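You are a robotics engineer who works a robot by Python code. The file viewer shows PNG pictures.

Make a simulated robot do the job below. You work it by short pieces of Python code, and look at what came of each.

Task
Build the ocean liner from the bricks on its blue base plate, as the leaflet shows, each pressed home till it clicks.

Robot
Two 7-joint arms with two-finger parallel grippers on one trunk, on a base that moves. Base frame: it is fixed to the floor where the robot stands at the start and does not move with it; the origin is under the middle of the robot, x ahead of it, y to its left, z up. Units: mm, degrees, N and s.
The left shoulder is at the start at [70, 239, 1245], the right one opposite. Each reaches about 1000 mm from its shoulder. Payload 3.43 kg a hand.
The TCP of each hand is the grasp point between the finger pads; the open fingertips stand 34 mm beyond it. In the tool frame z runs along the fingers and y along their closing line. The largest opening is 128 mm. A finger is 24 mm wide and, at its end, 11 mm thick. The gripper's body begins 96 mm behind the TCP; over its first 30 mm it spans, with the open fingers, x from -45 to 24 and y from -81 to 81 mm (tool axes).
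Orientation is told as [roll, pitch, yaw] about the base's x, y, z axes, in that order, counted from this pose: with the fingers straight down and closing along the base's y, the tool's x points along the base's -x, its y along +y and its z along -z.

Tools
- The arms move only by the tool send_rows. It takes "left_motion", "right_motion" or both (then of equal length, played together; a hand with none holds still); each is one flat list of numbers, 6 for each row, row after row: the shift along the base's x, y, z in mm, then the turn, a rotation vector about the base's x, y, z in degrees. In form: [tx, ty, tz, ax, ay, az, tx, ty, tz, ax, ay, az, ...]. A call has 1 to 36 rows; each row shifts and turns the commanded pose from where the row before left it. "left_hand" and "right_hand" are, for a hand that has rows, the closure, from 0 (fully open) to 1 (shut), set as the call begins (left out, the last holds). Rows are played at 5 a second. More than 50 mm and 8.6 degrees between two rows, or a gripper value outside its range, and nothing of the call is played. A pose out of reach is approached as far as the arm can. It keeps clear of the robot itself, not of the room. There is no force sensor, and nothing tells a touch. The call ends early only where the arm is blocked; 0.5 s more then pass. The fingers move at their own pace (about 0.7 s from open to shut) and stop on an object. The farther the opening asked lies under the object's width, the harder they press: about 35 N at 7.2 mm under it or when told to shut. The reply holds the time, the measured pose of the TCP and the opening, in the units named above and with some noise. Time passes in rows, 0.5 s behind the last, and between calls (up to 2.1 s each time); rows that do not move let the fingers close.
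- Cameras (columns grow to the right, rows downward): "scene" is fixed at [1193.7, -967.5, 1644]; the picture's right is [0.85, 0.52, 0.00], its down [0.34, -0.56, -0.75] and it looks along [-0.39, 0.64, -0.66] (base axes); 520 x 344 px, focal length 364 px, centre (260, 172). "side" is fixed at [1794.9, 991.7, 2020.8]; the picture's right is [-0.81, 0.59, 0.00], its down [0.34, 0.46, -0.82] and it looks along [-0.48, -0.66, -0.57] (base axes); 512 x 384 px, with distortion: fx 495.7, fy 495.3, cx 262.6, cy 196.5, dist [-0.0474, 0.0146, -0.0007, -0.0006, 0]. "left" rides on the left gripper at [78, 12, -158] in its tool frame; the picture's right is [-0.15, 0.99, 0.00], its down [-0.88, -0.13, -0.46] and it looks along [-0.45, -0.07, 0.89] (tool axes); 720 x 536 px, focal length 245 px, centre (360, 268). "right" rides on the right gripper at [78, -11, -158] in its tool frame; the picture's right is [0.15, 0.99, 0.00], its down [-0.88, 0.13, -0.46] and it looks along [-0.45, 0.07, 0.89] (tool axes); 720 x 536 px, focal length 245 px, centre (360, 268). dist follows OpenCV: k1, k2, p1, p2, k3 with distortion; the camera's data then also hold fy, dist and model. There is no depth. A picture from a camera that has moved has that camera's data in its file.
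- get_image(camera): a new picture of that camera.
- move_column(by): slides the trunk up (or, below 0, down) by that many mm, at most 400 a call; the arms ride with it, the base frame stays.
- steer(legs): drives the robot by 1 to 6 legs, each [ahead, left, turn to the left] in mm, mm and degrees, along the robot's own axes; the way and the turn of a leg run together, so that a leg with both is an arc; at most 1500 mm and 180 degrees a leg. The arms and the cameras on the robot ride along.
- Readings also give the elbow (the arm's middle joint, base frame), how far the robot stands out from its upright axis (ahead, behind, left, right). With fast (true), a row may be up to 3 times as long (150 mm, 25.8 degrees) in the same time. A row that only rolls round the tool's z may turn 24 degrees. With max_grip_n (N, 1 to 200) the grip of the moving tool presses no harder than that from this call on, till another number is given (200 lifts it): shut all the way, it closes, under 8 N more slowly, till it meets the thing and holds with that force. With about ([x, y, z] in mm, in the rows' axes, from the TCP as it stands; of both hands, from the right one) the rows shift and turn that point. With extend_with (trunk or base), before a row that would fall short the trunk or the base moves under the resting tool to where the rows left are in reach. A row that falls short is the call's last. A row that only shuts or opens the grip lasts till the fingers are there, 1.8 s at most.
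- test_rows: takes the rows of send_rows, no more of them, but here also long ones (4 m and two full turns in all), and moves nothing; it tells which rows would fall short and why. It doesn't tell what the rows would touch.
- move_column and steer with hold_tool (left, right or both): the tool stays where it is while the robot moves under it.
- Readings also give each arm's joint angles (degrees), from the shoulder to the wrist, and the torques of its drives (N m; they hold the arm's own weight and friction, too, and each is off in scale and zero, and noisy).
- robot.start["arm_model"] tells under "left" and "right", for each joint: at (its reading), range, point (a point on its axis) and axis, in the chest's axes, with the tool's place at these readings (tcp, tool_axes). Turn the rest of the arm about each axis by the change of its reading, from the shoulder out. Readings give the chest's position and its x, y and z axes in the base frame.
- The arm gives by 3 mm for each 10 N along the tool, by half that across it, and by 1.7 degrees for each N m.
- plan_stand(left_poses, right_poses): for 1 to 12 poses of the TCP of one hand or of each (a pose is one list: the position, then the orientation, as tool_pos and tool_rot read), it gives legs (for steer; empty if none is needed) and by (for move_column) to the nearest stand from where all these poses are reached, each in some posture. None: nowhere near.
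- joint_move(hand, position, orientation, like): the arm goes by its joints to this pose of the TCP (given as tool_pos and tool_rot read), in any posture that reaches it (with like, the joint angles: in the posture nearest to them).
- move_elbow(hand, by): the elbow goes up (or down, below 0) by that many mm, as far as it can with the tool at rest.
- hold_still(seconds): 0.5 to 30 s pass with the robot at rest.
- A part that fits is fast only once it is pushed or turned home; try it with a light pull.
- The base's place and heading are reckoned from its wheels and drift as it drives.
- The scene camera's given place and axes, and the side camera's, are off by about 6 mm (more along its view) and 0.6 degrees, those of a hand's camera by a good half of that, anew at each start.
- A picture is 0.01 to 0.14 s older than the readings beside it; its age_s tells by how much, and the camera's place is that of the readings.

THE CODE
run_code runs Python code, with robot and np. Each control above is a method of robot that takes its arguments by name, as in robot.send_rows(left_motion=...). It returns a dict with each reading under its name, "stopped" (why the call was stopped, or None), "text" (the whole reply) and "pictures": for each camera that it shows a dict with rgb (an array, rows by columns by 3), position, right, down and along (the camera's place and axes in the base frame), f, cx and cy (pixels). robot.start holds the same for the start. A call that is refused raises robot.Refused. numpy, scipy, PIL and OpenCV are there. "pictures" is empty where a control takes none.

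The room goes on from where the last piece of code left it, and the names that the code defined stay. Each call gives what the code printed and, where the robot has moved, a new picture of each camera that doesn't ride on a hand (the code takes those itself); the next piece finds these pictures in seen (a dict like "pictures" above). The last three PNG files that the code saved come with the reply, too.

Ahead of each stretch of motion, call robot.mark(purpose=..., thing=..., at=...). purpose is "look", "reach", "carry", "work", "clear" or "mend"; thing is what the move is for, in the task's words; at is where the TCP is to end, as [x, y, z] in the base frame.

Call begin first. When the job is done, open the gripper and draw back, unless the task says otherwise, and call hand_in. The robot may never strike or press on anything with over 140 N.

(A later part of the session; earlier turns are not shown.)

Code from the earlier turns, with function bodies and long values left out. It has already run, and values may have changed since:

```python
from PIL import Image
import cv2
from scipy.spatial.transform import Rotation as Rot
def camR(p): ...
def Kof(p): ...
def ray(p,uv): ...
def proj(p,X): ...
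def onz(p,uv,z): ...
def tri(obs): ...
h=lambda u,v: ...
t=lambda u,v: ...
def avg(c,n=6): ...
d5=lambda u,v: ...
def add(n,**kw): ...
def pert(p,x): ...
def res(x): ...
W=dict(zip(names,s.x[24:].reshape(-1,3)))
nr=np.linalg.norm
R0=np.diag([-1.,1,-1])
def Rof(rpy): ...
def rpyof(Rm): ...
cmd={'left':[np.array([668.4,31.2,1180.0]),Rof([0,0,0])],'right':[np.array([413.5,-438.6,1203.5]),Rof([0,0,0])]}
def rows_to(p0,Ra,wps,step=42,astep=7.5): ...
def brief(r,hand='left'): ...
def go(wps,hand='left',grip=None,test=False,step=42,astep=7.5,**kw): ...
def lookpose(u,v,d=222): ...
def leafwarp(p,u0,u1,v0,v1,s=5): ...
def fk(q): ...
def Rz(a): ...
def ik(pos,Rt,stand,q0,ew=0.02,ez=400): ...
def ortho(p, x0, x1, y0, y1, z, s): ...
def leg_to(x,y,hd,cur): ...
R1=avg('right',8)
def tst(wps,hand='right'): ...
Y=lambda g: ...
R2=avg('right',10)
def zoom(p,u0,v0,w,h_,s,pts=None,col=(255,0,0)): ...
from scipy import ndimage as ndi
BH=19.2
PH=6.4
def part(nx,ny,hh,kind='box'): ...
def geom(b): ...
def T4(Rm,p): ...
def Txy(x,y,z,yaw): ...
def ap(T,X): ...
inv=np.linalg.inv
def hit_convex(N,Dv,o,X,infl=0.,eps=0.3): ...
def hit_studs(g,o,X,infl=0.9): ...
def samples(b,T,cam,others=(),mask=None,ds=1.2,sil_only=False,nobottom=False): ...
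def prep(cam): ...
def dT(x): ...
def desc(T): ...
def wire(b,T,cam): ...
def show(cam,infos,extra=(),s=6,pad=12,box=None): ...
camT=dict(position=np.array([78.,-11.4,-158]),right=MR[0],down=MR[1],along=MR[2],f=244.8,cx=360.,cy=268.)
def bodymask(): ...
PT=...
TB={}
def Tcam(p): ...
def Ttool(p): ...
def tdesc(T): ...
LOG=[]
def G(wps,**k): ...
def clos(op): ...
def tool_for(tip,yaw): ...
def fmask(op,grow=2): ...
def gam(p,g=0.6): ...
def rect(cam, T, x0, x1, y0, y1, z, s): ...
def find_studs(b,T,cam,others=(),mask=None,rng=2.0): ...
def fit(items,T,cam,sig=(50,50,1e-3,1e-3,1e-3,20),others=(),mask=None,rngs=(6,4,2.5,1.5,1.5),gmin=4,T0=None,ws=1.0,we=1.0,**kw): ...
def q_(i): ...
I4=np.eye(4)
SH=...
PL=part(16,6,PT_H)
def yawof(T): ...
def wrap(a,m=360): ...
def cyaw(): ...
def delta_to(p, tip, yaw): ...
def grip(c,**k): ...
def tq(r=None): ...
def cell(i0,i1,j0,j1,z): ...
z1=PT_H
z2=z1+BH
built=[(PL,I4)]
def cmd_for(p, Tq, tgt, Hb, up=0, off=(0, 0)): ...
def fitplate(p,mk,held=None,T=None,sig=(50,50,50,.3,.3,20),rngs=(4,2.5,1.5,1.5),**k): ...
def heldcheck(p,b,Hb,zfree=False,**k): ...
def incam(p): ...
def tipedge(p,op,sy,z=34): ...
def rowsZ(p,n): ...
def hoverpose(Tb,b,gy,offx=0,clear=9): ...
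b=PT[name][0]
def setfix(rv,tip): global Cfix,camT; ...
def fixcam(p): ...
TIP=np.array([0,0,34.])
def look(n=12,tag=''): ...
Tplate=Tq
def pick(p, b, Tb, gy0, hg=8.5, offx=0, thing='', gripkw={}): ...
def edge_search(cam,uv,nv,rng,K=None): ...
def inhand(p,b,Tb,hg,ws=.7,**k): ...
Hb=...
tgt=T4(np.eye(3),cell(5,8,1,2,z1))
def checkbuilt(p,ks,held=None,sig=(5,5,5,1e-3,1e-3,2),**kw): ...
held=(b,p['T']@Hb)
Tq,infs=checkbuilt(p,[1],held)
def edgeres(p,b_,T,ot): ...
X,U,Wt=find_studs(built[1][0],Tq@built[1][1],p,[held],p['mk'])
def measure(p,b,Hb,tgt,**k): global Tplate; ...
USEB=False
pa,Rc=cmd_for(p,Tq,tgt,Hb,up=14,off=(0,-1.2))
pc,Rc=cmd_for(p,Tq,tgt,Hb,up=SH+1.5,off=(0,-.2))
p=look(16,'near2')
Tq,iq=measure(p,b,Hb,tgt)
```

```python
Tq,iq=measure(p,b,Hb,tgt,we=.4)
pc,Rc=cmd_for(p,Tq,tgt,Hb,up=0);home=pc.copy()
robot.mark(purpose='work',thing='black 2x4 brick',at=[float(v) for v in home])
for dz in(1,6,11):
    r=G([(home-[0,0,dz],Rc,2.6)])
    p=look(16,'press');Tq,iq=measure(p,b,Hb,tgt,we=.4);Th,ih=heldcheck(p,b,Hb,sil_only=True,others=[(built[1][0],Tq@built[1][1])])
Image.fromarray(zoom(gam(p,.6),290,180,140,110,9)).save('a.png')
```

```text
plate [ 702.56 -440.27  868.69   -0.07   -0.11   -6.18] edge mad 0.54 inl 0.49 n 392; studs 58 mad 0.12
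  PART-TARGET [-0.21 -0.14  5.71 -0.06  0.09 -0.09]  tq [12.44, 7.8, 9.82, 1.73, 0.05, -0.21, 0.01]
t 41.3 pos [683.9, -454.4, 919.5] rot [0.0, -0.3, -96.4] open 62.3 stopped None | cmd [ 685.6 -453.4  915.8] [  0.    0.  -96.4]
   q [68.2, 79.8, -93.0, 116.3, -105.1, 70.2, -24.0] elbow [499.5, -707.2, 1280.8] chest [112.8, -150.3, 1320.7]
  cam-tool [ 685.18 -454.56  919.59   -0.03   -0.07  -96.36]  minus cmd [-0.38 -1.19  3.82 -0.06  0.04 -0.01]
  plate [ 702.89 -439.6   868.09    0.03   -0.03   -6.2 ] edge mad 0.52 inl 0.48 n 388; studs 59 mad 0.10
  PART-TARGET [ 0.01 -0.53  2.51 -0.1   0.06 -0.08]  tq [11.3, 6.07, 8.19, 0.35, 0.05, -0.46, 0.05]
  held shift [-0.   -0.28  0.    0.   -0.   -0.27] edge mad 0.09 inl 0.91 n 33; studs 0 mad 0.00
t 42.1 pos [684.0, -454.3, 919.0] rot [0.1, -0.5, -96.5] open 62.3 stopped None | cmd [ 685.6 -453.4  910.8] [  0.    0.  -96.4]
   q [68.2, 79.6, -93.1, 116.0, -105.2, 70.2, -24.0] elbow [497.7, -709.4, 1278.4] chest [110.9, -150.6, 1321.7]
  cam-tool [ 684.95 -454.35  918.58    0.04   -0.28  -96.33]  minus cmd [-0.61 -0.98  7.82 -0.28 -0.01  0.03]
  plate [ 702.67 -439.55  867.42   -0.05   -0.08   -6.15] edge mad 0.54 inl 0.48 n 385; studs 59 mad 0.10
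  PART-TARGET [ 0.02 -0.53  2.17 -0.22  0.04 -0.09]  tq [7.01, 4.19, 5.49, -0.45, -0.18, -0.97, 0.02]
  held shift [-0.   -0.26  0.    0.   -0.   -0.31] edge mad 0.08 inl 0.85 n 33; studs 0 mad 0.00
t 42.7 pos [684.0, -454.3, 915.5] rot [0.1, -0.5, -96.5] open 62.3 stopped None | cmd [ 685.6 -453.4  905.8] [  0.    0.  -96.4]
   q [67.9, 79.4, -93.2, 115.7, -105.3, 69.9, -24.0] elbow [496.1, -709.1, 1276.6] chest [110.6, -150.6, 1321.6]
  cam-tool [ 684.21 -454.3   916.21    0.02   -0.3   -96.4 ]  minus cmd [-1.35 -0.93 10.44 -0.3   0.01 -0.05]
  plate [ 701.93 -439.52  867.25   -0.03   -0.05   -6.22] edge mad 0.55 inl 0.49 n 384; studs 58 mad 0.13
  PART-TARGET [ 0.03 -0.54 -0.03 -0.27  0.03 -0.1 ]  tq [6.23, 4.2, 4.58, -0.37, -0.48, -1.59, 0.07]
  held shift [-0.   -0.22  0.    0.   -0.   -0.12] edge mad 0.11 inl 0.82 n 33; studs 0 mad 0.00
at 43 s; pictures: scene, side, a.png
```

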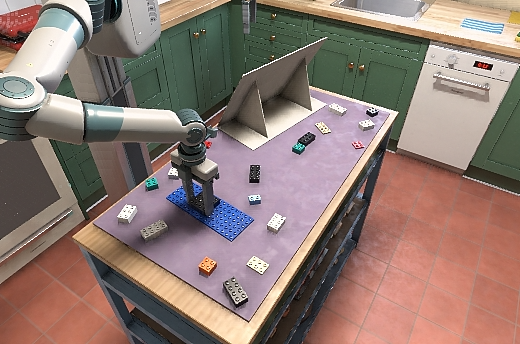

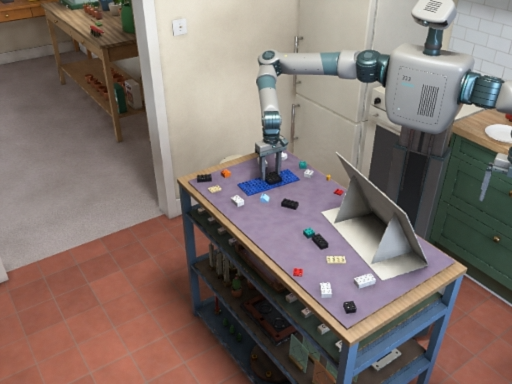

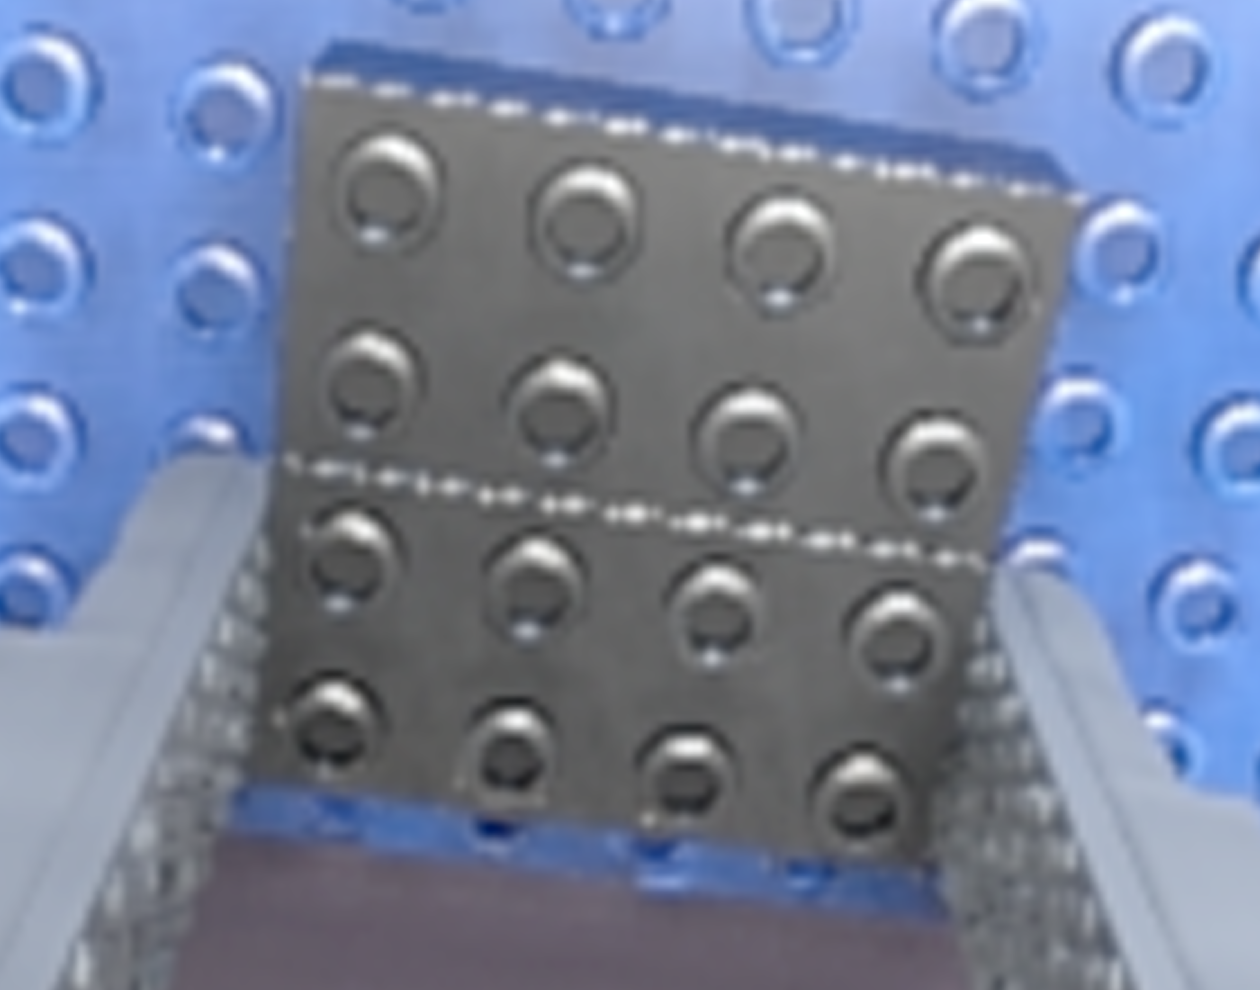

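```python
def stud_offsets(p,Tq,pts,z,ref=0,R_=5.6,rng=1.6,s=6):
    ims=[rect(p,Tq,x-R_-rng,x+R_+rng,y-R_-rng,y+R_+rng,z,s).astype(np.float32).mean(-1) for x,y in pts];n=min(min(i.shape) for i in ims);ims=[i[:n,:n] for i in ims];k=int(rng*s)
    out=np.zeros((len(pts),2))
    for it in range(2):
        tp=np.mean([ndi.shift(i,-o*s,order=1,mode='nearest') for i,o in zip(ims,out)],0)[k:-k,k:-k]
        for m,i in enumerate(ims):
            c=cv2.matchTemplate(i,tp,cv2.TM_CCOEFF_NORMED);a,b_=np.unravel_index(c[1:-1,1:-1].argmax(),c[1:-1,1:-1].shape);a+=1;b_+=1
            out[m]=(a-k+.5*(c[a-1,b_]-c[a+1,b_])/(c[a-1,b_]-2*c[a,b_]+c[a+1,b_]))/s,(b_-k+.5*(c[a,b_-1]-c[a,b_+1])/(c[a,b_-1]-2*c[a,b_]+c[a,b_+1]))/s
    return out
pts=[cell(i,i,j,j,0)[:2] for j in(4,3,2,1) for i in range(5,9)]
for pp in LOG[-3:]:
    o=stud_offsets(pp,pp['Tq'],pts,z2+SH).reshape(4,4,2)
    print('x offsets',o[...,0].round(2).tolist());print(' scale->dz',[round(np.polyfit(np.arange(4)*16,r_,1)[0]*175,1) for r_ in o[...,0]],' y',o[...,1].mean(1).round(2))
```

```text
x offsets [[0.34, 0.15, -0.1, -0.34], [0.29, 0.08, -0.18, -0.36], [0.16, 0.12, 0.01, 0.07], [-0.05, 0.09, -0.02, -0.05]]
 scale->dz [np.float64(-2.5), np.float64(-2.4), np.float64(-0.4), np.float64(-0.1)]  y [ 0.32  0.41 -0.37 -0.59]
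x offsets [[0.51, 0.09, -0.18, -0.35], [0.37, 0.13, -0.14, -0.41], [0.23, 0.07, -0.02, -0.03], [-0.02, 0.06, -0.04, -0.1]]
 scale->dz [np.float64(-3.1), np.float64(-2.9), np.float64(-1.0), np.float64(-0.4)]  y [ 0.23  0.3  -0.25 -0.46]
x offsets [[0.41, 0.23, -0.02, -0.27], [0.36, 0.17, -0.06, -0.27], [0.35, 0.1, -0.18, -0.34], [0.17, 0.09, -0.19, -0.45]]
 scale->dz [np.float64(-2.5), np.float64(-2.3), np.float64(-2.6), np.float64(-2.4)]  y [-0.2  -0.14  0.18  0.15]
at 43 s; pictures: none, as the robot has not moved
```

```python
def pull(b,Hb,tgt,home,Rc,up=2.2):
    r=G([(home,Rc,6),(home+[0,0,up],Rc,3.5)])
    p=look(12,'pull');Tq,iq=measure(p,b,Hb,tgt,we=.4);return p,Tq
p,Tq=pull(b,Hb,tgt,home,Rc)
```

```text
t 43.9 pos [684.8, -455.0, 919.1] rot [0.0, -0.2, -96.4] open 62.3 stopped None | cmd [ 685.6 -453.4  919. ] [  0.    0.  -96.4]
   q [68.0, 79.9, -92.7, 116.3, -105.1, 70.3, -24.1] elbow [496.3, -711.0, 1276.6] chest [112.4, -151.5, 1320.2]
  cam-tool [ 684.63 -454.74  919.13   -0.02   -0.03  -96.35]  minus cmd [-0.93 -1.37  0.16 -0.02  0.03 -0.  ]
  plate [ 702.32 -439.73  871.13    0.14   -0.03   -6.18] edge mad 0.47 inl 0.51 n 385; studs 60 mad 0.14
  PART-TARGET [ 0.04 -0.54 -0.96 -0.16  0.05 -0.09]  tq [13.77, 8.29, 10.44, 1.16, 0.17, 0.03, -0.02]
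at 44 s; pictures: scene, side
```

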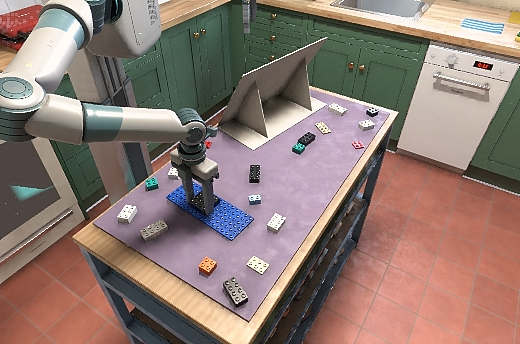

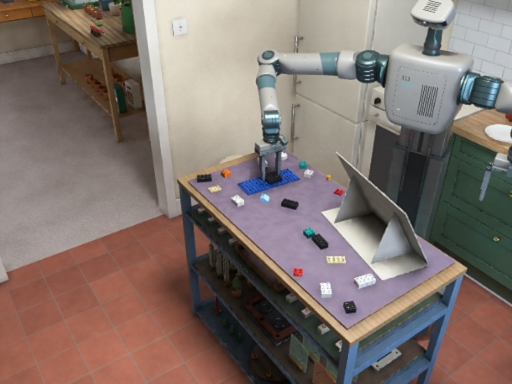

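```python
def flow(pa,pb,uvs,w=7):
    A=cv2.cvtColor(pa['rgb'],cv2.COLOR_RGB2GRAY);B=cv2.cvtColor(pb['rgb'],cv2.COLOR_RGB2GRAY)
    q,st,er=cv2.calcOpticalFlowPyrLK(A,B,np.float32(uvs).reshape(-1,1,2),None,winSize=(2*w+1,2*w+1),maxLevel=1,criteria=(3,50,1e-3));return q.reshape(-1,2)-uvs
pa,pb=LOG[-2],LOG[-1]
for nm,X in[('plate near',[cell(i,i,j,j,z1+SH) for i in(0,1,2) for j in(2,3,4,5)]),('plate far',[cell(i,i,j,j,z1+SH) for i in(13,14,15) for j in(2,3,4,5)]),('brick1',[cell(i,i,j,j,z2+SH) for i in range(5,9) for j in(3,4)]),('brick2',[cell(i,i,j,j,z2+SH) for i in range(5,9) for j in(1,2)])]:
    uv=proj(pa,ap(pa['Tq'],X));print(nm,np.median(flow(pa,pb,uv),0),np.median(flow(LOG[-3],pa,uv),0))
for pp in(pa,pb):
    Tq_,iq=fit(built[:1],pp['Tq'],pp,mask=pp['mk'],others=[(b,pp['T']@Hb),(built[1][0],pp['Tq']@built[1][1])],sig=(50,50,50,5,5,20),rngs=(2,1.5,1.5),sil_only=True,we=.4);print(desc(inv(Tq_@tgt)@pp['T']@Hb),q_(iq),iq['sd'])
```

```text
plate near [-0.46  0.19] [-1.07  0.5 ]
plate far [0.59 0.32] [1.35 0.78]
brick1 [-0.02  0.33] [0.07 0.77]
brick2 [0.05 0.04] [-0. -0.]
[ 0.03 -0.54 -0.03 -0.25  0.04 -0.1 ] edge mad 0.55 inl 0.50 n 384; studs 58 mad 0.13 [0.06 0.05 0.09 0.16 0.08 0.03]
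[ 0.06 -0.54 -0.9  -0.26  0.08 -0.1 ] edge mad 0.50 inl 0.50 n 383; studs 58 mad 0.14 [0.05 0.05 0.09 0.16 0.08 0.03]
at 44 s; pictures: none, as the robot has not moved
```

```python
robot.mark(purpose='work',thing='black 2x4 brick',at=[float(v) for v in home-[0,0,1]])
r=G([(home-[0,0,13],Rc,5)]+rowsZ(home-[0,0,13],3))
p=look(16,'press');Tq,iq=measure(p,b,Hb,tgt,we=.4)
pa,pb=LOG[-2],LOG[-1]
for nm,X in[('plate near',[cell(i,i,j,j,z1+SH) for i in(0,1,2) for j in(2,3,4,5)]),('plate far',[cell(i,i,j,j,z1+SH) for i in(13,14,15) for j in(2,3,4,5)]),('brick1',[cell(i,i,j,j,z2+SH) for i in range(5,9) for j in(3,4)]),('brick2',[cell(i,i,j,j,z2+SH) for i in range(5,9) for j in(1,2)])]:
    uv=proj(pa,ap(pa['Tq'],X));print(nm,np.median(flow(pa,pb,uv),0))
Image.fromarray(zoom(gam(p,.6),290,180,140,110,7)).save('a.png')
```

```text
t 45.3 pos [685.8, -452.9, 915.9] rot [0.0, -0.2, -96.4] open 62.3 stopped None | cmd [ 685.6 -453.4  903.8] [  0.    0.  -96.4]
   q [67.4, 79.4, -92.6, 115.4, -105.1, 69.7, -24.4] elbow [496.5, -707.2, 1278.5] chest [108.5, -151.2, 1320.6]
  cam-tool [ 686.18 -455.04  916.43    0.02   -0.16  -96.29]  minus cmd [ 0.63 -1.67 12.66 -0.17  0.    0.06]
  plate [ 703.9  -440.13  868.34   -0.05   -0.05   -6.12] edge mad 0.61 inl 0.47 n 385; studs 59 mad 0.14
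  PART-TARGET [ 0.01 -0.54 -0.91 -0.12  0.03 -0.09]  tq [4.59, 3.31, 2.8, -0.46, -0.43, -1.37, -0.01]
plate near [ 0.06 -0.01]
plate far [-0.03 -0.04]
brick1 [ 0.02 -0.1 ]
brick2 [0.01 0.01]
at 45 s; pictures: scene, side, a.png
```

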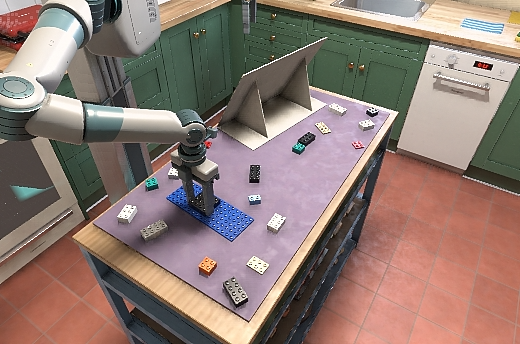

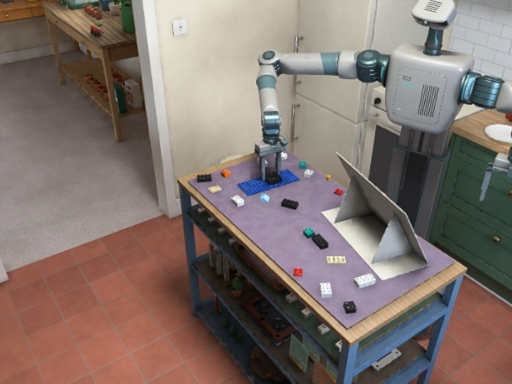

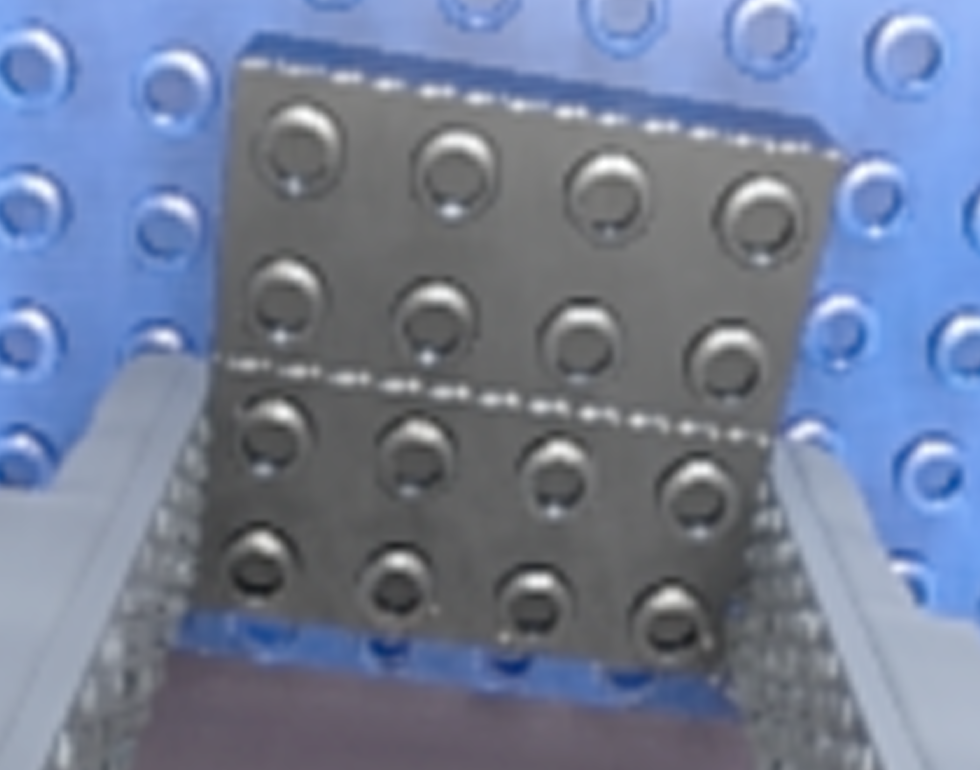

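```python
setfix([-0.1,0.27,-0.47],[-3.5,-1.15,34.1]);ZM=868.7
PT_H=5.7;PL=part(16,6,PT_H);z1=PT_H;z2=z1+BH;z3=z2+BH;z4=z3+BH;z5=z4+BH
built=[(PL,I4),(part(4,2,BH),T4(np.eye(3),cell(5,8,3,4,z1))),(part(4,2,BH),T4(np.eye(3),cell(5,8,1,2,z1)))]
for n in TB:
    d=desc(TB[n]);TB[n]=Txy(d[0]-.6,d[1],ZM,d[5])
Tplate=Txy(703.5,-440.5,ZM+.5,-6.15)
h0=home-[0,0,.8]
robot.mark(purpose='clear',thing='black 2x4 brick',at=[float(v) for v in h0+[0,0,24]])
r=G([(h0,Rc,6.5)])
r=G(rowsZ(h0,2)+[(h0+[0,0,24],None,12)],grip=clos(74))
pp_=h0+Rz(-6.2)@[0,32,0]
robot.mark(purpose='mend',thing='first black 2x4 brick',at=[float(v) for v in pp_+[0,0,17]])
r=G([(pp_+[0,0,24],None,16),(pp_+[0,0,20.5],None)],grip=clos(37))
p=look(16,'tips over 1')
def fitship(p,items=None,T=None,others=(),we=.4,sig=(50,50,50,.2,.2,20),rngs=(4,2.5,1.5,1.5),v=True):
    global Tplate
    T=Tplate if T is None else T;items=built if items is None else items
    ot=list(others)+[(b_,T@T_) for b_,T_ in built if not any(T_ is t for _,t in items)]
    Tq,iq=fit(items,T,p,mask=p['mk'],others=ot,sig=sig,rngs=rngs,sil_only=True,we=we);p['Tq']=Tq;p['iq']=iq
    if v: print('  ship',desc(Tq),q_(iq))
    Tplate=Txy(*Tq[:3,3],desc(Tq)[5]);return Tq,iq
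Tq,iq=fitship(p,built[:1]);print('tips in plate frame',ap(inv(Tq)@p['T'],TIP),'stud top at',z2+SH)
pts=[cell(i,i,j,j,0)[:2] for j in(4,3,2,1) for i in range(5,9)]
Image.fromarray(zoom(gam(p,.6),290,200,140,130,7)).save('a.png')
```

```text
t 46.6 pos [684.9, -453.4, 917.1] rot [0.0, -0.2, -96.4] open 62.3 stopped None | cmd [ 685.6 -453.4  916. ] [  0.    0.  -96.4]
   q [67.4, 79.7, -92.3, 116.2, -105.3, 70.1, -24.0] elbow [495.0, -709.0, 1275.6] chest [114.0, -152.8, 1320.3]
t 49.1 pos [685.1, -454.4, 940.8] rot [0.0, -0.2, -96.4] open 73.3 stopped None | cmd [ 685.6 -453.4  940. ] [  0.    0.  -96.4]
   q [69.0, 80.8, -90.5, 117.7, -103.4, 73.0, -24.3] elbow [492.3, -712.7, 1285.3] chest [113.8, -152.8, 1320.3]
t 50.0 pos [688.5, -422.0, 937.2] rot [-0.1, -0.3, -96.4] open 37.4 stopped None | cmd [ 689.  -421.6  936.5] [  0.    0.  -96.4]
   q [68.8, 76.9, -89.9, 118.1, -104.4, 74.5, -20.1] elbow [514.1, -694.1, 1272.1] chest [113.9, -152.6, 1320.3]
  cam-tool [ 688.05 -422.63  938.02   -0.11   -0.25  -96.32]  minus cmd [-0.96 -1.07  1.55 -0.23  0.14  0.03]
  ship [ 702.41 -439.46  869.25   -0.06   -0.03   -6.16] edge mad 0.23 inl 0.73 n 377; studs 53 mad 0.08
tips in plate frame [-16.13  15.01  34.79] stud top at 29.4
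at 50 s; pictures: scene, side, a.png
```

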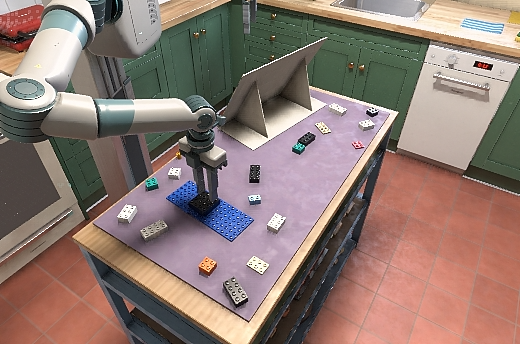

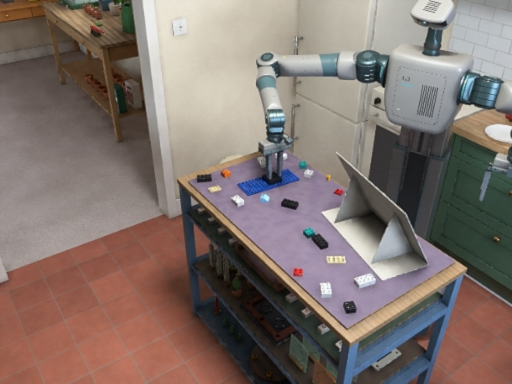

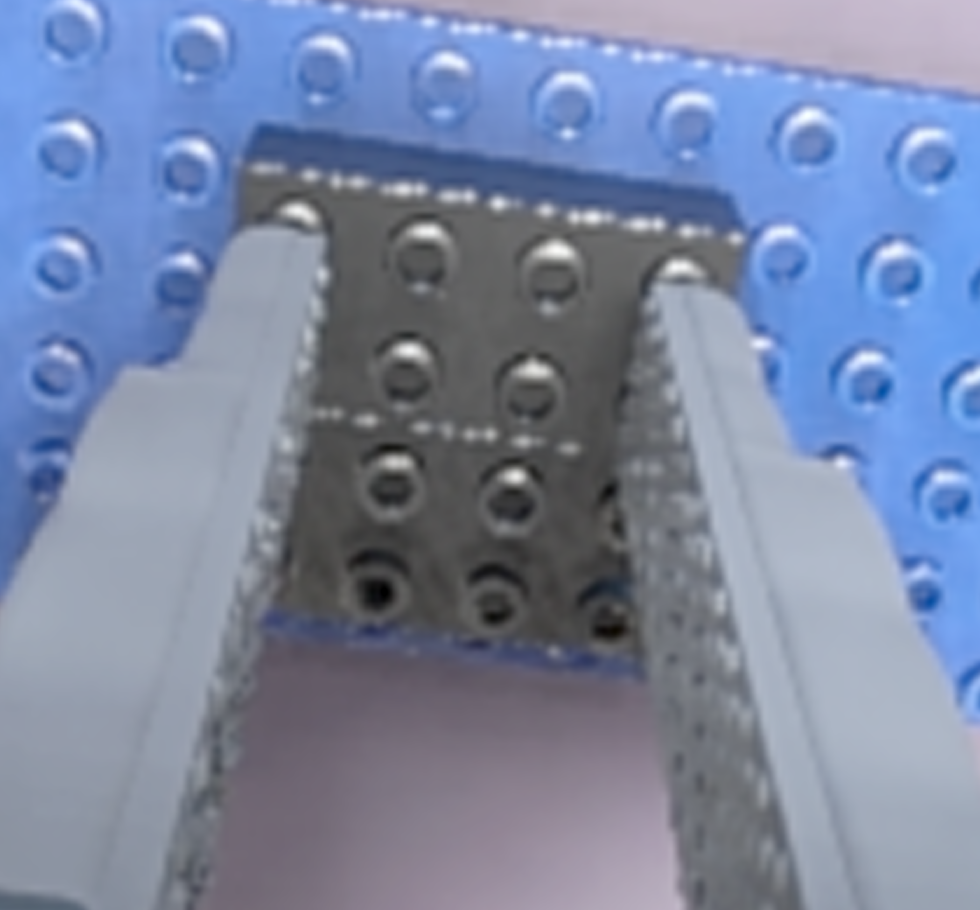

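```python
c0=cmd['right'][0]+Rz(-6.2)@[0,1,0]-[0,0,5.4]
r=G([(c0-[0,0,1],None,3.3)]+rowsZ(c0-[0,0,1],1))
p=look(16,'touch');Tq,iq=fitship(p,built[:1]);print('tips in plate frame',ap(inv(Tq)@p['T'],TIP))
r=G([(c0-[0,0,14],None,4.5)]+rowsZ(c0-[0,0,14],3))
p=look(16,'press');Tq,iq=fitship(p,built[:1]);print('tips in plate frame',ap(inv(Tq)@p['T'],TIP))
pa,pb=LOG[-2],LOG[-1]
for nm,X in[('plate near',[cell(i,i,j,j,z1+SH) for i in(0,1,2) for j in(3,4,5)]),('plate far',[cell(i,i,j,j,z1+SH) for i in(13,14,15) for j in(3,4,5)]),('brick1',[cell(i,i,j,j,z2+SH) for i in(6,7) for j in(3,4)]),('brick2',[cell(i,i,j,j,z2+SH) for i in(6,7) for j in(1,2)])]:
    uv=proj(pa,ap(pa['Tq'],X));print(nm,np.median(flow(pa,pb,uv,5),0))
Image.fromarray(np.concatenate([zoom(gam(q,.6),300,200,120,130,6) for q in(pa,pb)],1)).save('a.png')
```

```text
t 50.8 pos [688.6, -420.9, 933.1] rot [0.1, -0.2, -96.4] open 37.4 stopped None | cmd [ 689.1 -420.6  930.1] [  0.    0.  -96.4]
   q [68.3, 76.6, -90.0, 117.6, -104.8, 73.9, -20.1] elbow [514.9, -694.8, 1273.9] chest [112.5, -152.3, 1319.7]
  cam-tool [ 688.76 -421.8   933.86    0.06   -0.11  -96.48]  minus cmd [-0.37 -1.24  3.79 -0.11 -0.05 -0.12]
  ship [ 702.46 -439.38  869.69   -0.03   -0.16   -6.26] edge mad 0.21 inl 0.75 n 367; studs 53 mad 0.09
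tips in plate frame [-15.43  15.89  30.23]
t 52.0 pos [689.4, -421.4, 932.8] rot [-0.1, -0.5, -96.4] open 37.4 stopped None | cmd [ 689.1 -420.6  917.1] [  0.    0.  -96.4]
   q [71.4, 76.3, -93.6, 116.9, -104.2, 73.2, -20.3] elbow [518.2, -693.2, 1274.1] chest [108.6, -150.4, 1318.2]
  cam-tool [ 689.63 -420.87  933.04    0.01   -0.18  -96.32]  minus cmd [ 0.5  -0.3  15.98 -0.18  0.01  0.03]
  ship [ 703.3  -438.5   869.95   -0.01   -0.1    -6.09] edge mad 0.20 inl 0.78 n 367; studs 52 mad 0.10
tips in plate frame [-15.4   15.97  29.12]
plate near [-0.36  0.38]
plate far [0.49 0.42]
brick1 [-0.01  0.04]
brick2 [0.1  0.72]
at 52 s; pictures: scene, side, a.png
```

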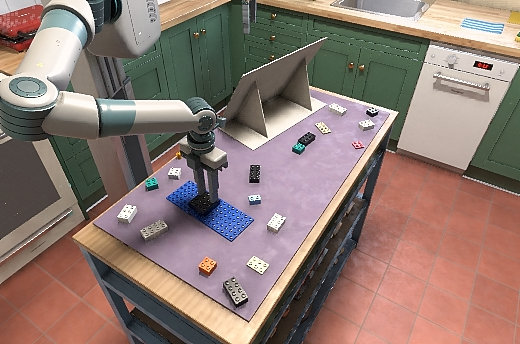

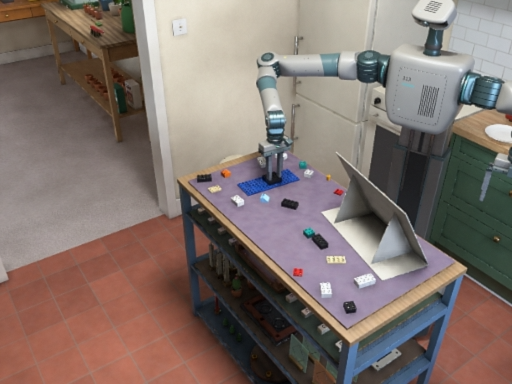

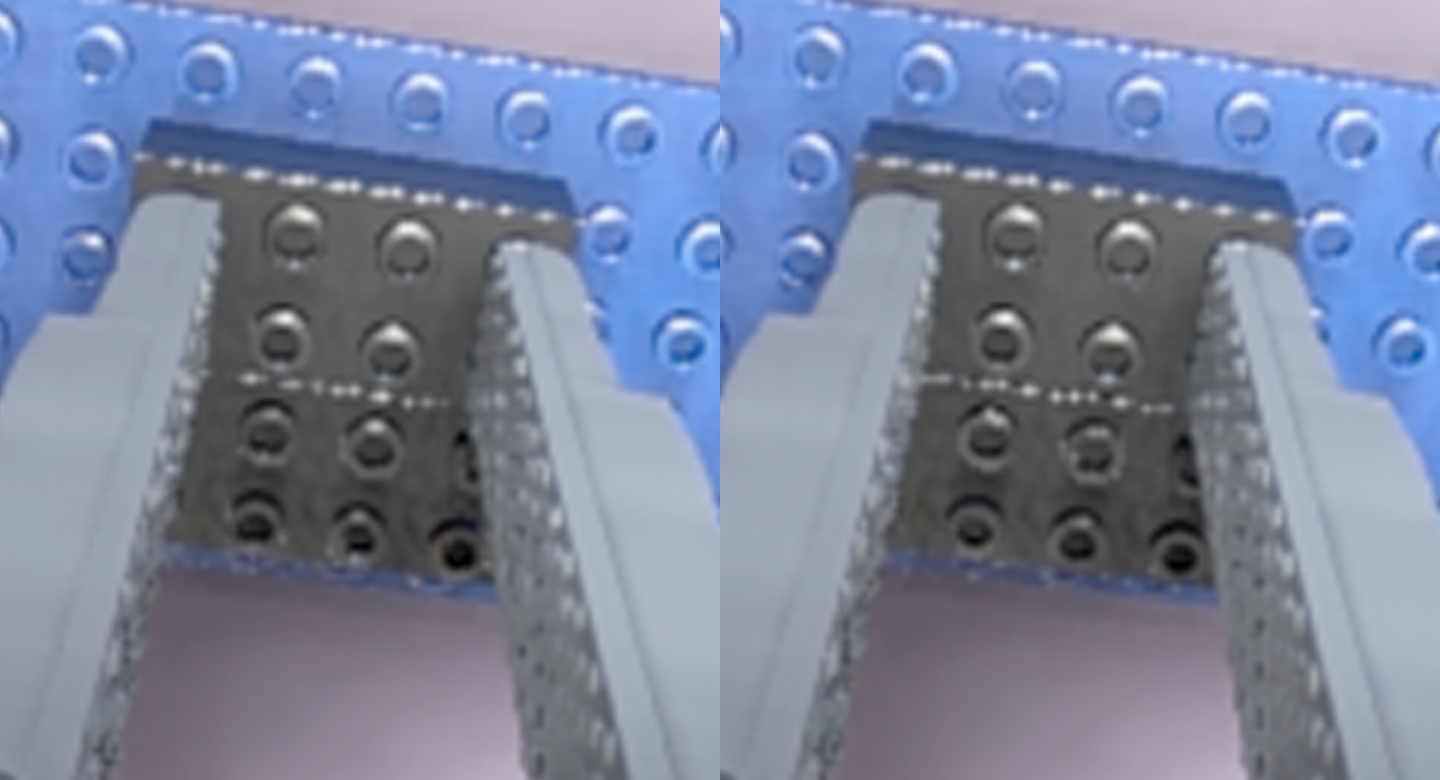

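```python
for pp in LOG+[R1,R2]:
    fixcam(pp);pp['mk']=fmask(pp['r']['right_opening'] if 'r' in pp else 128.2)
for n,(b_,yw) in dict(k24d=(part(4,2,BH),88),k24e=(part(4,2,BH),-28),tan23=(part(3,2,PH),-2),tan24=(part(4,2,PH),-33),w23c=(part(3,2,BH),57),w24b=(part(4,2,BH),-12),k22=(part(2,2,BH),-25),teal_b=(part(2,2,BH),0),red_b=(part(2,2,PH),35),slope=(part(2,2,BH,'slope'),135),orange=(part(2,2,BH),0)).items():
    PT[n]=(b_,yw);TB[n]=Txy(W[n][0],W[n][1],ZM,yw)
def locate(n,pics,dys=(0,),v=True,minn=70):
    out=[]
    for pp in pics:
        best=None
        for dy in dys:
            try: T1,i1=fit([(PT[n][0],I4)],TB[n]@Txy(0,0,0,dy),pp,mask=pp['mk'],ws=.3,sil_only=True)
            except Exception: continue
            if i1['n']>=minn and (best is None or i1['inl']*i1['n']>best[1]['inl']*best[1]['n']): best=(T1,i1)
        if best and best[1]['inl']>.7:
            out.append(desc(best[0]));pp['last']=best
            if v: print('  ',n,pp.get('tag',''),out[-1][[0,1,5]],q_(best[1]))
    if out:
        d=np.median(out,0);TB[n]=Txy(d[0],d[1],ZM,d[5])
    return TB[n]
import warnings;warnings.filterwarnings('ignore')
print([(k,q['tag']) for k,q in enumerate(LOG)])
locate('k24c',[LOG[-1],LOG[-3],LOG[7]]);locate('k24e',[LOG[0],LOG[1],LOG[-1],LOG[-3],LOG[10]],(0,-8,8));locate('slope',[LOG[-1],LOG[-3],LOG[8],R2],(0,-10,10))
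Image.fromarray(gam(LOG[-3],.8)['rgb']).resize((1440,1072),Image.LANCZOS).crop((0,0,1440,860)).save('a.png')
```

```text
[(0, 'hover k24b'), (1, 'grip k24b'), (2, 'hover1'), (3, 'near1'), (4, 'press1'), (5, 'press2'), (6, 'press3'), (7, 'pull1'), (8, 'hover k24a'), (9, 'grip'), (10, 'hover2'), (11, 'near2'), (12, 'press'), (13, 'press'), (14, 'press'), (15, 'pull'), (16, 'press'), (17, 'tips over 1'), (18, 'touch'), (19, 'press')]
   k24c pull1 [ 738.99 -251.24  -60.3 ] edge mad 0.06 inl 1.00 n 130; studs 8 mad 0.40
   slope hover k24a [ 802.13 -345.31  131.32] edge mad 0.21 inl 0.72 n 75; studs 0 mad 0.00
at 52 s; pictures: a.png
```

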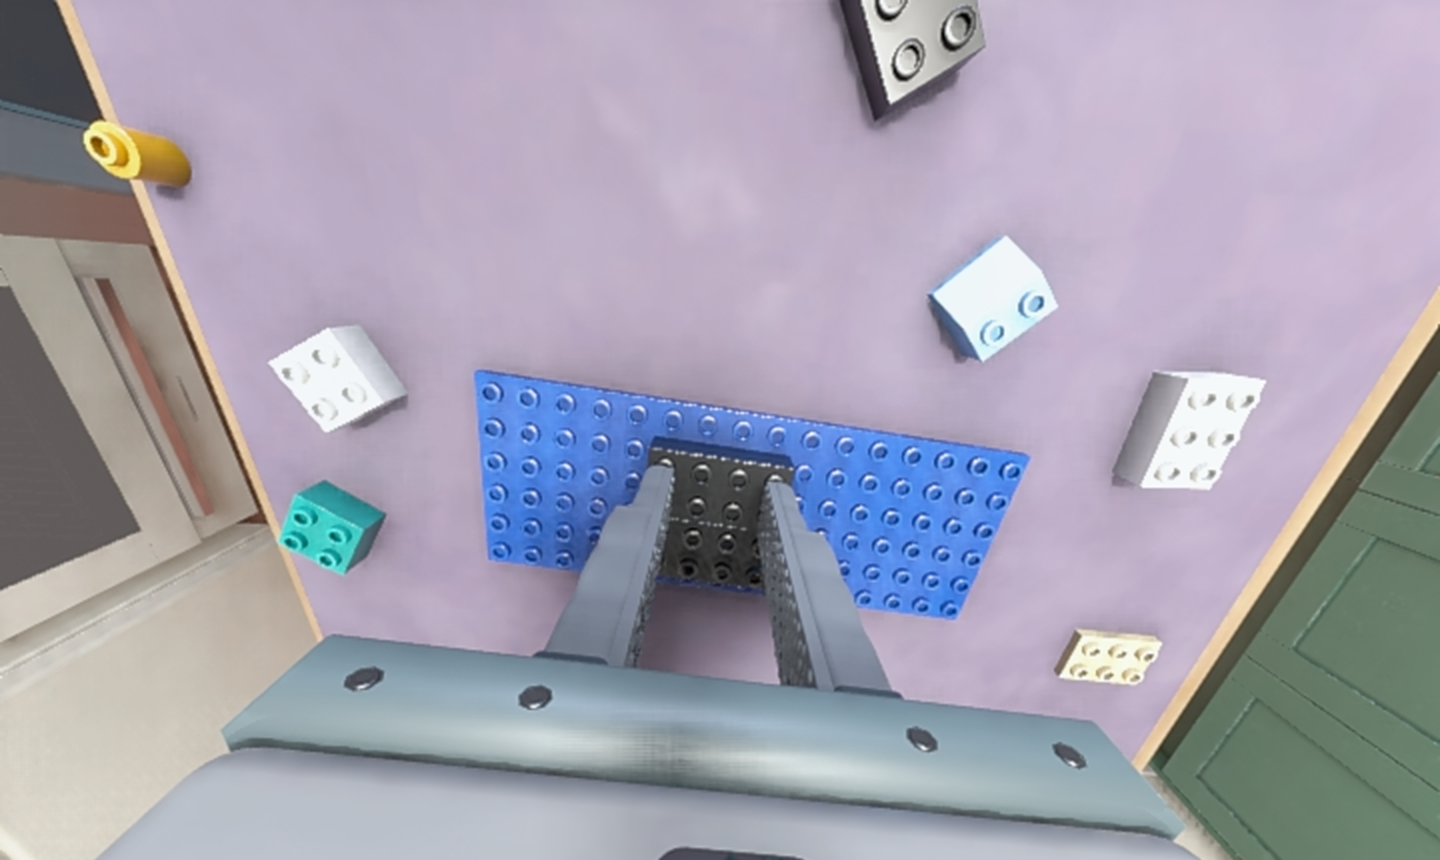

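```python
OFF=np.array([-.5,-1.2,0.3])   # measured minus commanded, in free air
def graspcmd(Tb,gy0,hg,offx=0):
    gy=gy0+wrap(desc(Tb)[5]-gy0,90);tip=ap(Tb,[offx,0,0]);tip[2]=ZM+hg
    return tool_for(tip,gy)-OFF,Y(gy)
def approach(name,gy0,op,hg,thing,offx=0,zt=None,via=[],hover=False):
    b=PT[name][0];pc,Rc=graspcmd(TB[name],gy0,hg,offx);p0=cmd['right'][0]
    zh=ZM+b['h']+SH+9+34;zt=max(zh+8,p0[2]) if zt is None else zt
    robot.mark(purpose='reach',thing=thing,at=[float(v) for v in pc])
    v=pc[:2]-p0[:2];v=v/max(nr(v),1)
    w=list(via)+[([*(pc[:2]-8*v),max(zh+6,min(zt,zh+25))],Rc),([*pc[:2],zh],Rc,20)]
    if not hover: w+=[(pc,Rc,14)]
    return G(w,grip=clos(op),astep=8.4)
def grasp(name,hg,**k):
    b=PT[name][0];r=grip(1.0,**k);p=look(16,'grip '+name)
    Hb,ih=inhand(p,b,TB[name],hg,sil_only=True)
    Th,i_=fit([(b,I4)],p['T']@Hb,p,mask=p['mk'],ws=.7,rngs=(2,1.5),sig=(5,5,5,1e-3,1e-3,1),sil_only=True);print('  z free',desc(T4(R0,[0,0,0])@inv(p['T'])@Th)[:3])
    return p,b,Hb,ih
print(desc(locate('k24c',[LOG[7],LOG[8],LOG[9]])))
robot.mark(purpose='clear',thing='first black 2x4 brick',at=[float(v) for v in c0+[0,0,12]])
r=G([(c0+[0,0,12],None,13)])
r=approach('k24c',-150,82,8,'black 2x4 brick')
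p,b,Hb,ih=grasp('k24c',8)
Tq,iq=fitship(p,others=[(b,p['T']@Hb)]);print('part in plate frame',desc(inv(Tq)@p['T']@Hb))
Image.fromarray(show(gam(p,.7),[iq,ih],[wire(b,p['T']@Hb,p)],s=3.5,box=(240,170,680,400))).save('a.png')
```

```text
k24c pull1 [ 738.99 -251.24  -60.3 ] edge mad 0.06 inl 1.00 n 130; studs 8 mad 0.40
   k24c hover k24a [ 740.   -250.28  -60.31] edge mad 0.10 inl 1.00 n 147; studs 8 mad 0.48
   k24c grip [ 739.45 -250.83  -60.34] edge mad 0.04 inl 1.00 n 139; studs 8 mad 0.52
[ 739.45 -250.83  868.7     0.      0.    -60.31]
t 53.0 pos [689.1, -420.5, 944.7] rot [0.0, -0.3, -96.4] open 37.4 stopped None | cmd [ 689.1 -420.6  943.1] [  0.    0.  -96.4]
   q [72.3, 77.1, -92.6, 118.5, -103.4, 74.8, -20.0] elbow [513.0, -697.1, 1278.3] chest [112.3, -151.3, 1317.8]
t 55.6 pos [740.5, -250.0, 910.9] rot [0.0, -0.2, -150.3] open 82.0 stopped None | cmd [ 740.  -249.6  910.4] [   0.     0.  -150.3]
   q [70.4, 52.7, -89.5, 105.9, -105.7, 78.9, 45.3] elbow [623.8, -560.9, 1222.2] chest [114.2, -150.1, 1317.3]
t 56.7 pos [740.4, -250.1, 910.5] rot [0.0, 0.1, -150.3] open 62.5 stopped None | cmd [ 740.  -249.6  910.4] [   0.     0.  -150.3]
   q [70.3, 52.8, -89.5, 106.1, -105.9, 78.8, 45.4] elbow [619.9, -561.0, 1221.1] chest [114.2, -150.1, 1317.3]
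  cam-tool [ 741.15 -249.48  909.84    0.      0.19 -150.31]  minus cmd [ 1.2   0.15 -0.56  0.09 -0.17 -0.  ]
  in hand [  1.06  -0.18 -42.    -0.    -0.    90.09] edge mad 0.05 inl 0.97 n 86; studs 5 mad 0.19
  z free [  1.08  -0.18 -42.04]
  ship [ 705.58 -438.22  869.58   -0.02   -0.04   -6.17] edge mad 0.23 inl 0.94 n 157; studs 24 mad 0.08
part in plate frame [ 14.25 191.08  -1.68   0.17   0.04 -54.06]
at 57 s; pictures: scene, side, a.png
```

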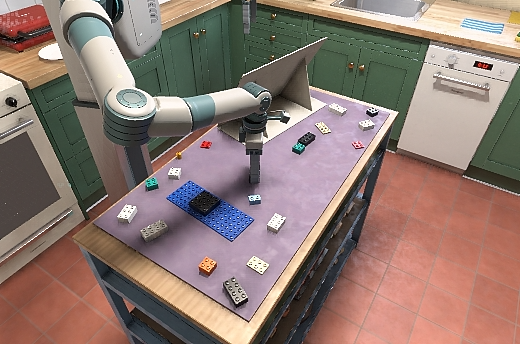

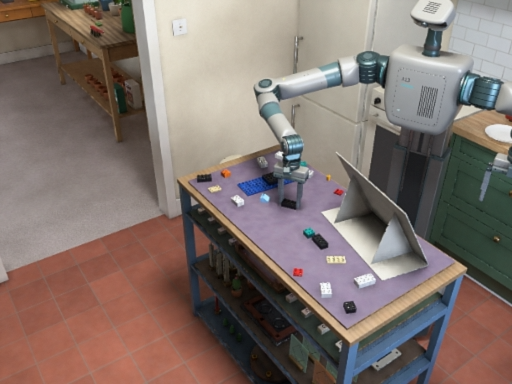

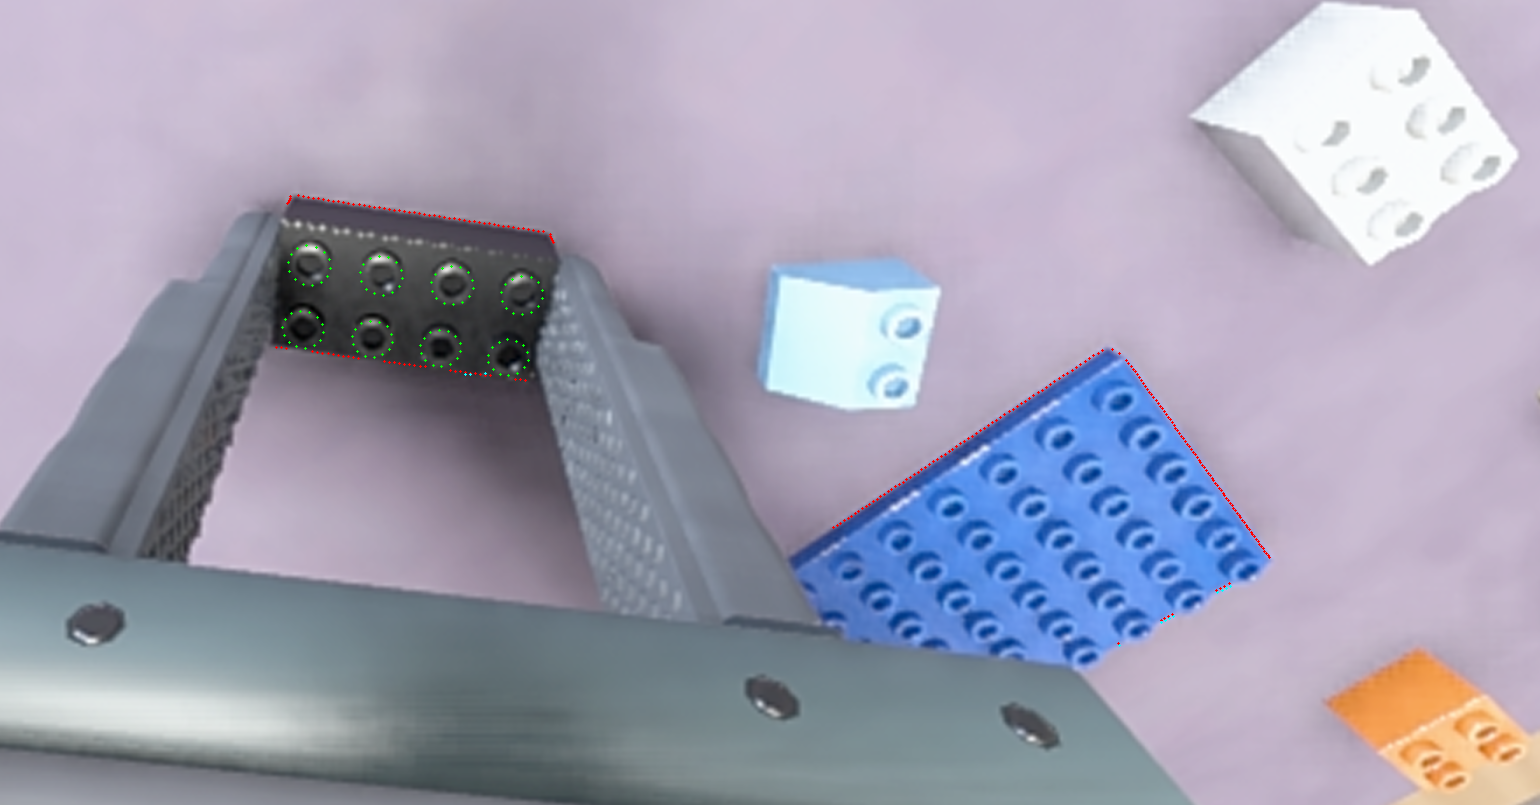

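```python
def target(i0,i1,j0,j1,z,Hb,gy):
    # target pose in the plate's frame, turned (by quarter turns) so that the tool's yaw is about gy
    yb=desc(T4(Y(gy),[0,0,0])@Hb)[5];k=round(wrap(yb-desc(Tplate)[5])/90)*90
    return T4(Rz(k),cell(i0,i1,j0,j1,z))
def chk(b,tgt,nx,ny):
    e=abs(tgt[:3,:3]@[b['nx'],b['ny'],0]).round();assert (e[0],e[1])==(nx,ny),e
def toolcmd(Tq,tgt,Hb,up,off=(0,0)):
    Tw=Tq@Txy(off[0],off[1],up,0)@tgt;gy=desc(Tw)[5]-desc(T4(R0,[0,0,0])@Hb)[5]
    return Tw[:3,3]-Y(gy)@Hb[:3,3]-OFF,Y(gy)
def carry(b,Hb,tgt,up,off,thing,zt=None,via=[],lift=16):
    Tq=Txy(*Tplate[:2,3],ZM+.3,desc(Tplate)[5]);pc,Rc=toolcmd(Tq,tgt,Hb,up,off);p0=cmd['right'][0]
    robot.mark(purpose='carry',thing=thing,at=[float(v) for v in pc-[0,0,up]])
    zt=max(pc[2]+8,ZM+BH+SH+12+Hb[2,3]) if zt is None else zt
    nxt=np.array(via[0][0]) if via else pc;v=nxt[:2]-p0[:2];v/=nr(v)
    prv=np.array(via[-1][0]) if via else p0;u=pc[:2]-prv[:2];u/=nr(u)
    w=[(p0+[0,0,lift],None,16),([*(p0[:2]+12*v),zt],None)]+list(via)+[([*(pc[:2]-10*u),zt],Rc),(pc,Rc,14)]
    G(w,astep=8.4);return look(16,'hover')
def measure(p,b,Hb,tgt,**k):
    Tq,iq=fitship(p,others=[(b,p['T']@Hb)],**k);M=inv(Tq)@p['T']@Hb
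    e=np.r_[M[:3,3]-tgt[:3,3],Rot.from_matrix(M[:3,:3]@tgt[:3,:3].T).as_rotvec(degrees=True)];p['err']=e
    ray_=ap(inv(Tq),p['position'])-M[:3,3]-[0,0,b['h']/2];ray_/=ray_[2];dzr=-(e[:2]@ray_[:2])/(ray_[:2]@ray_[:2])
    print('  PART-TARGET (plate axes)',e.round(2),' z if seated %.2f'%(e[2]+dzr),' tq',tq(p['r']));return Tq,iq
def heldcheck(p,b,Hb,zfree=False,**k):
    ot=[(b_,p['Tq']@T_) for b_,T_ in built[1:]]
    Th,ih=fit([(b,I4)],p['T']@Hb,p,mask=p['mk'],ws=.7,rngs=(2.5,1.5,1.5),sig=(5,5,5 if zfree else 1e-3,1e-3,1e-3,1),sil_only=True,others=ot,**k)
    print('  held now',desc(T4(R0,[0,0,0])@inv(p['T'])@Th),q_(ih));return inv(p['T'])@Th,ih
def view(p,infs,s=4,box=(180,110,560,350),g=.7,extra=[]): Image.fromarray(show(gam(p,g),infs,extra,s=s,box=box)).save('a.png')
def slide(Hb,dz):
    # move the in-hand estimate along the camera's ray so that its depth changes by dz
    H=Hb.copy();d=H[:3,3]-[0,0,9]-camT['position'];H[:3,3]+=d/d[2]*dz;return H
Hb=slide(Hb,-.5)
tgt=target(3,4,1,4,z1,Hb,-186);chk(b,tgt,2,4)
p=carry(b,Hb,tgt,BH+SH+4,(-2,0),'black 2x4 brick')
Tq,iq=measure(p,b,Hb,tgt);H2,ih=heldcheck(p,b,Hb);_=heldcheck(p,b,Hb,True);view(p,[iq,ih],s=3.5,box=(200,20,520,350))
```

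```text
t 59.0 pos [641.8, -431.9, 941.3] rot [0.0, -0.1, 173.6] open 62.5 stopped None | cmd [ 641.3 -430.2  943.6] [  0.    0.  173.7]
   q [64.9, 81.7, -87.5, 126.1, -106.6, 74.2, 73.4] elbow [486.3, -715.6, 1278.7] chest [112.9, -150.7, 1317.8]
  cam-tool [ 641.32 -432.83  942.7    -0.07   -0.01  173.68]  minus cmd [ 0.04 -2.6  -0.9   0.08 -0.   -0.06]
  ship [ 702.55 -440.71  869.83   -0.03    0.02   -6.19] edge mad 0.30 inl 0.75 n 470; studs 36 mad 0.18
  PART-TARGET (plate axes) [ 1.41  1.47 25.64  0.11 -0.02 -0.04]  z if seated 21.95  tq [11.04, 9.2, 9.3, 1.69, -0.05, -0.08, -0.05]
  held now [  0.61  -0.09 -41.5    0.     0.    90.67] edge mad 0.45 inl 0.52 n 92; studs 4 mad 0.42
  held now [ -2.43  -0.55 -35.64   0.    -0.    90.1 ] edge mad 0.12 inl 0.84 n 95; studs 3 mad 1.11
at 59 s; pictures: scene, side, a.png
```

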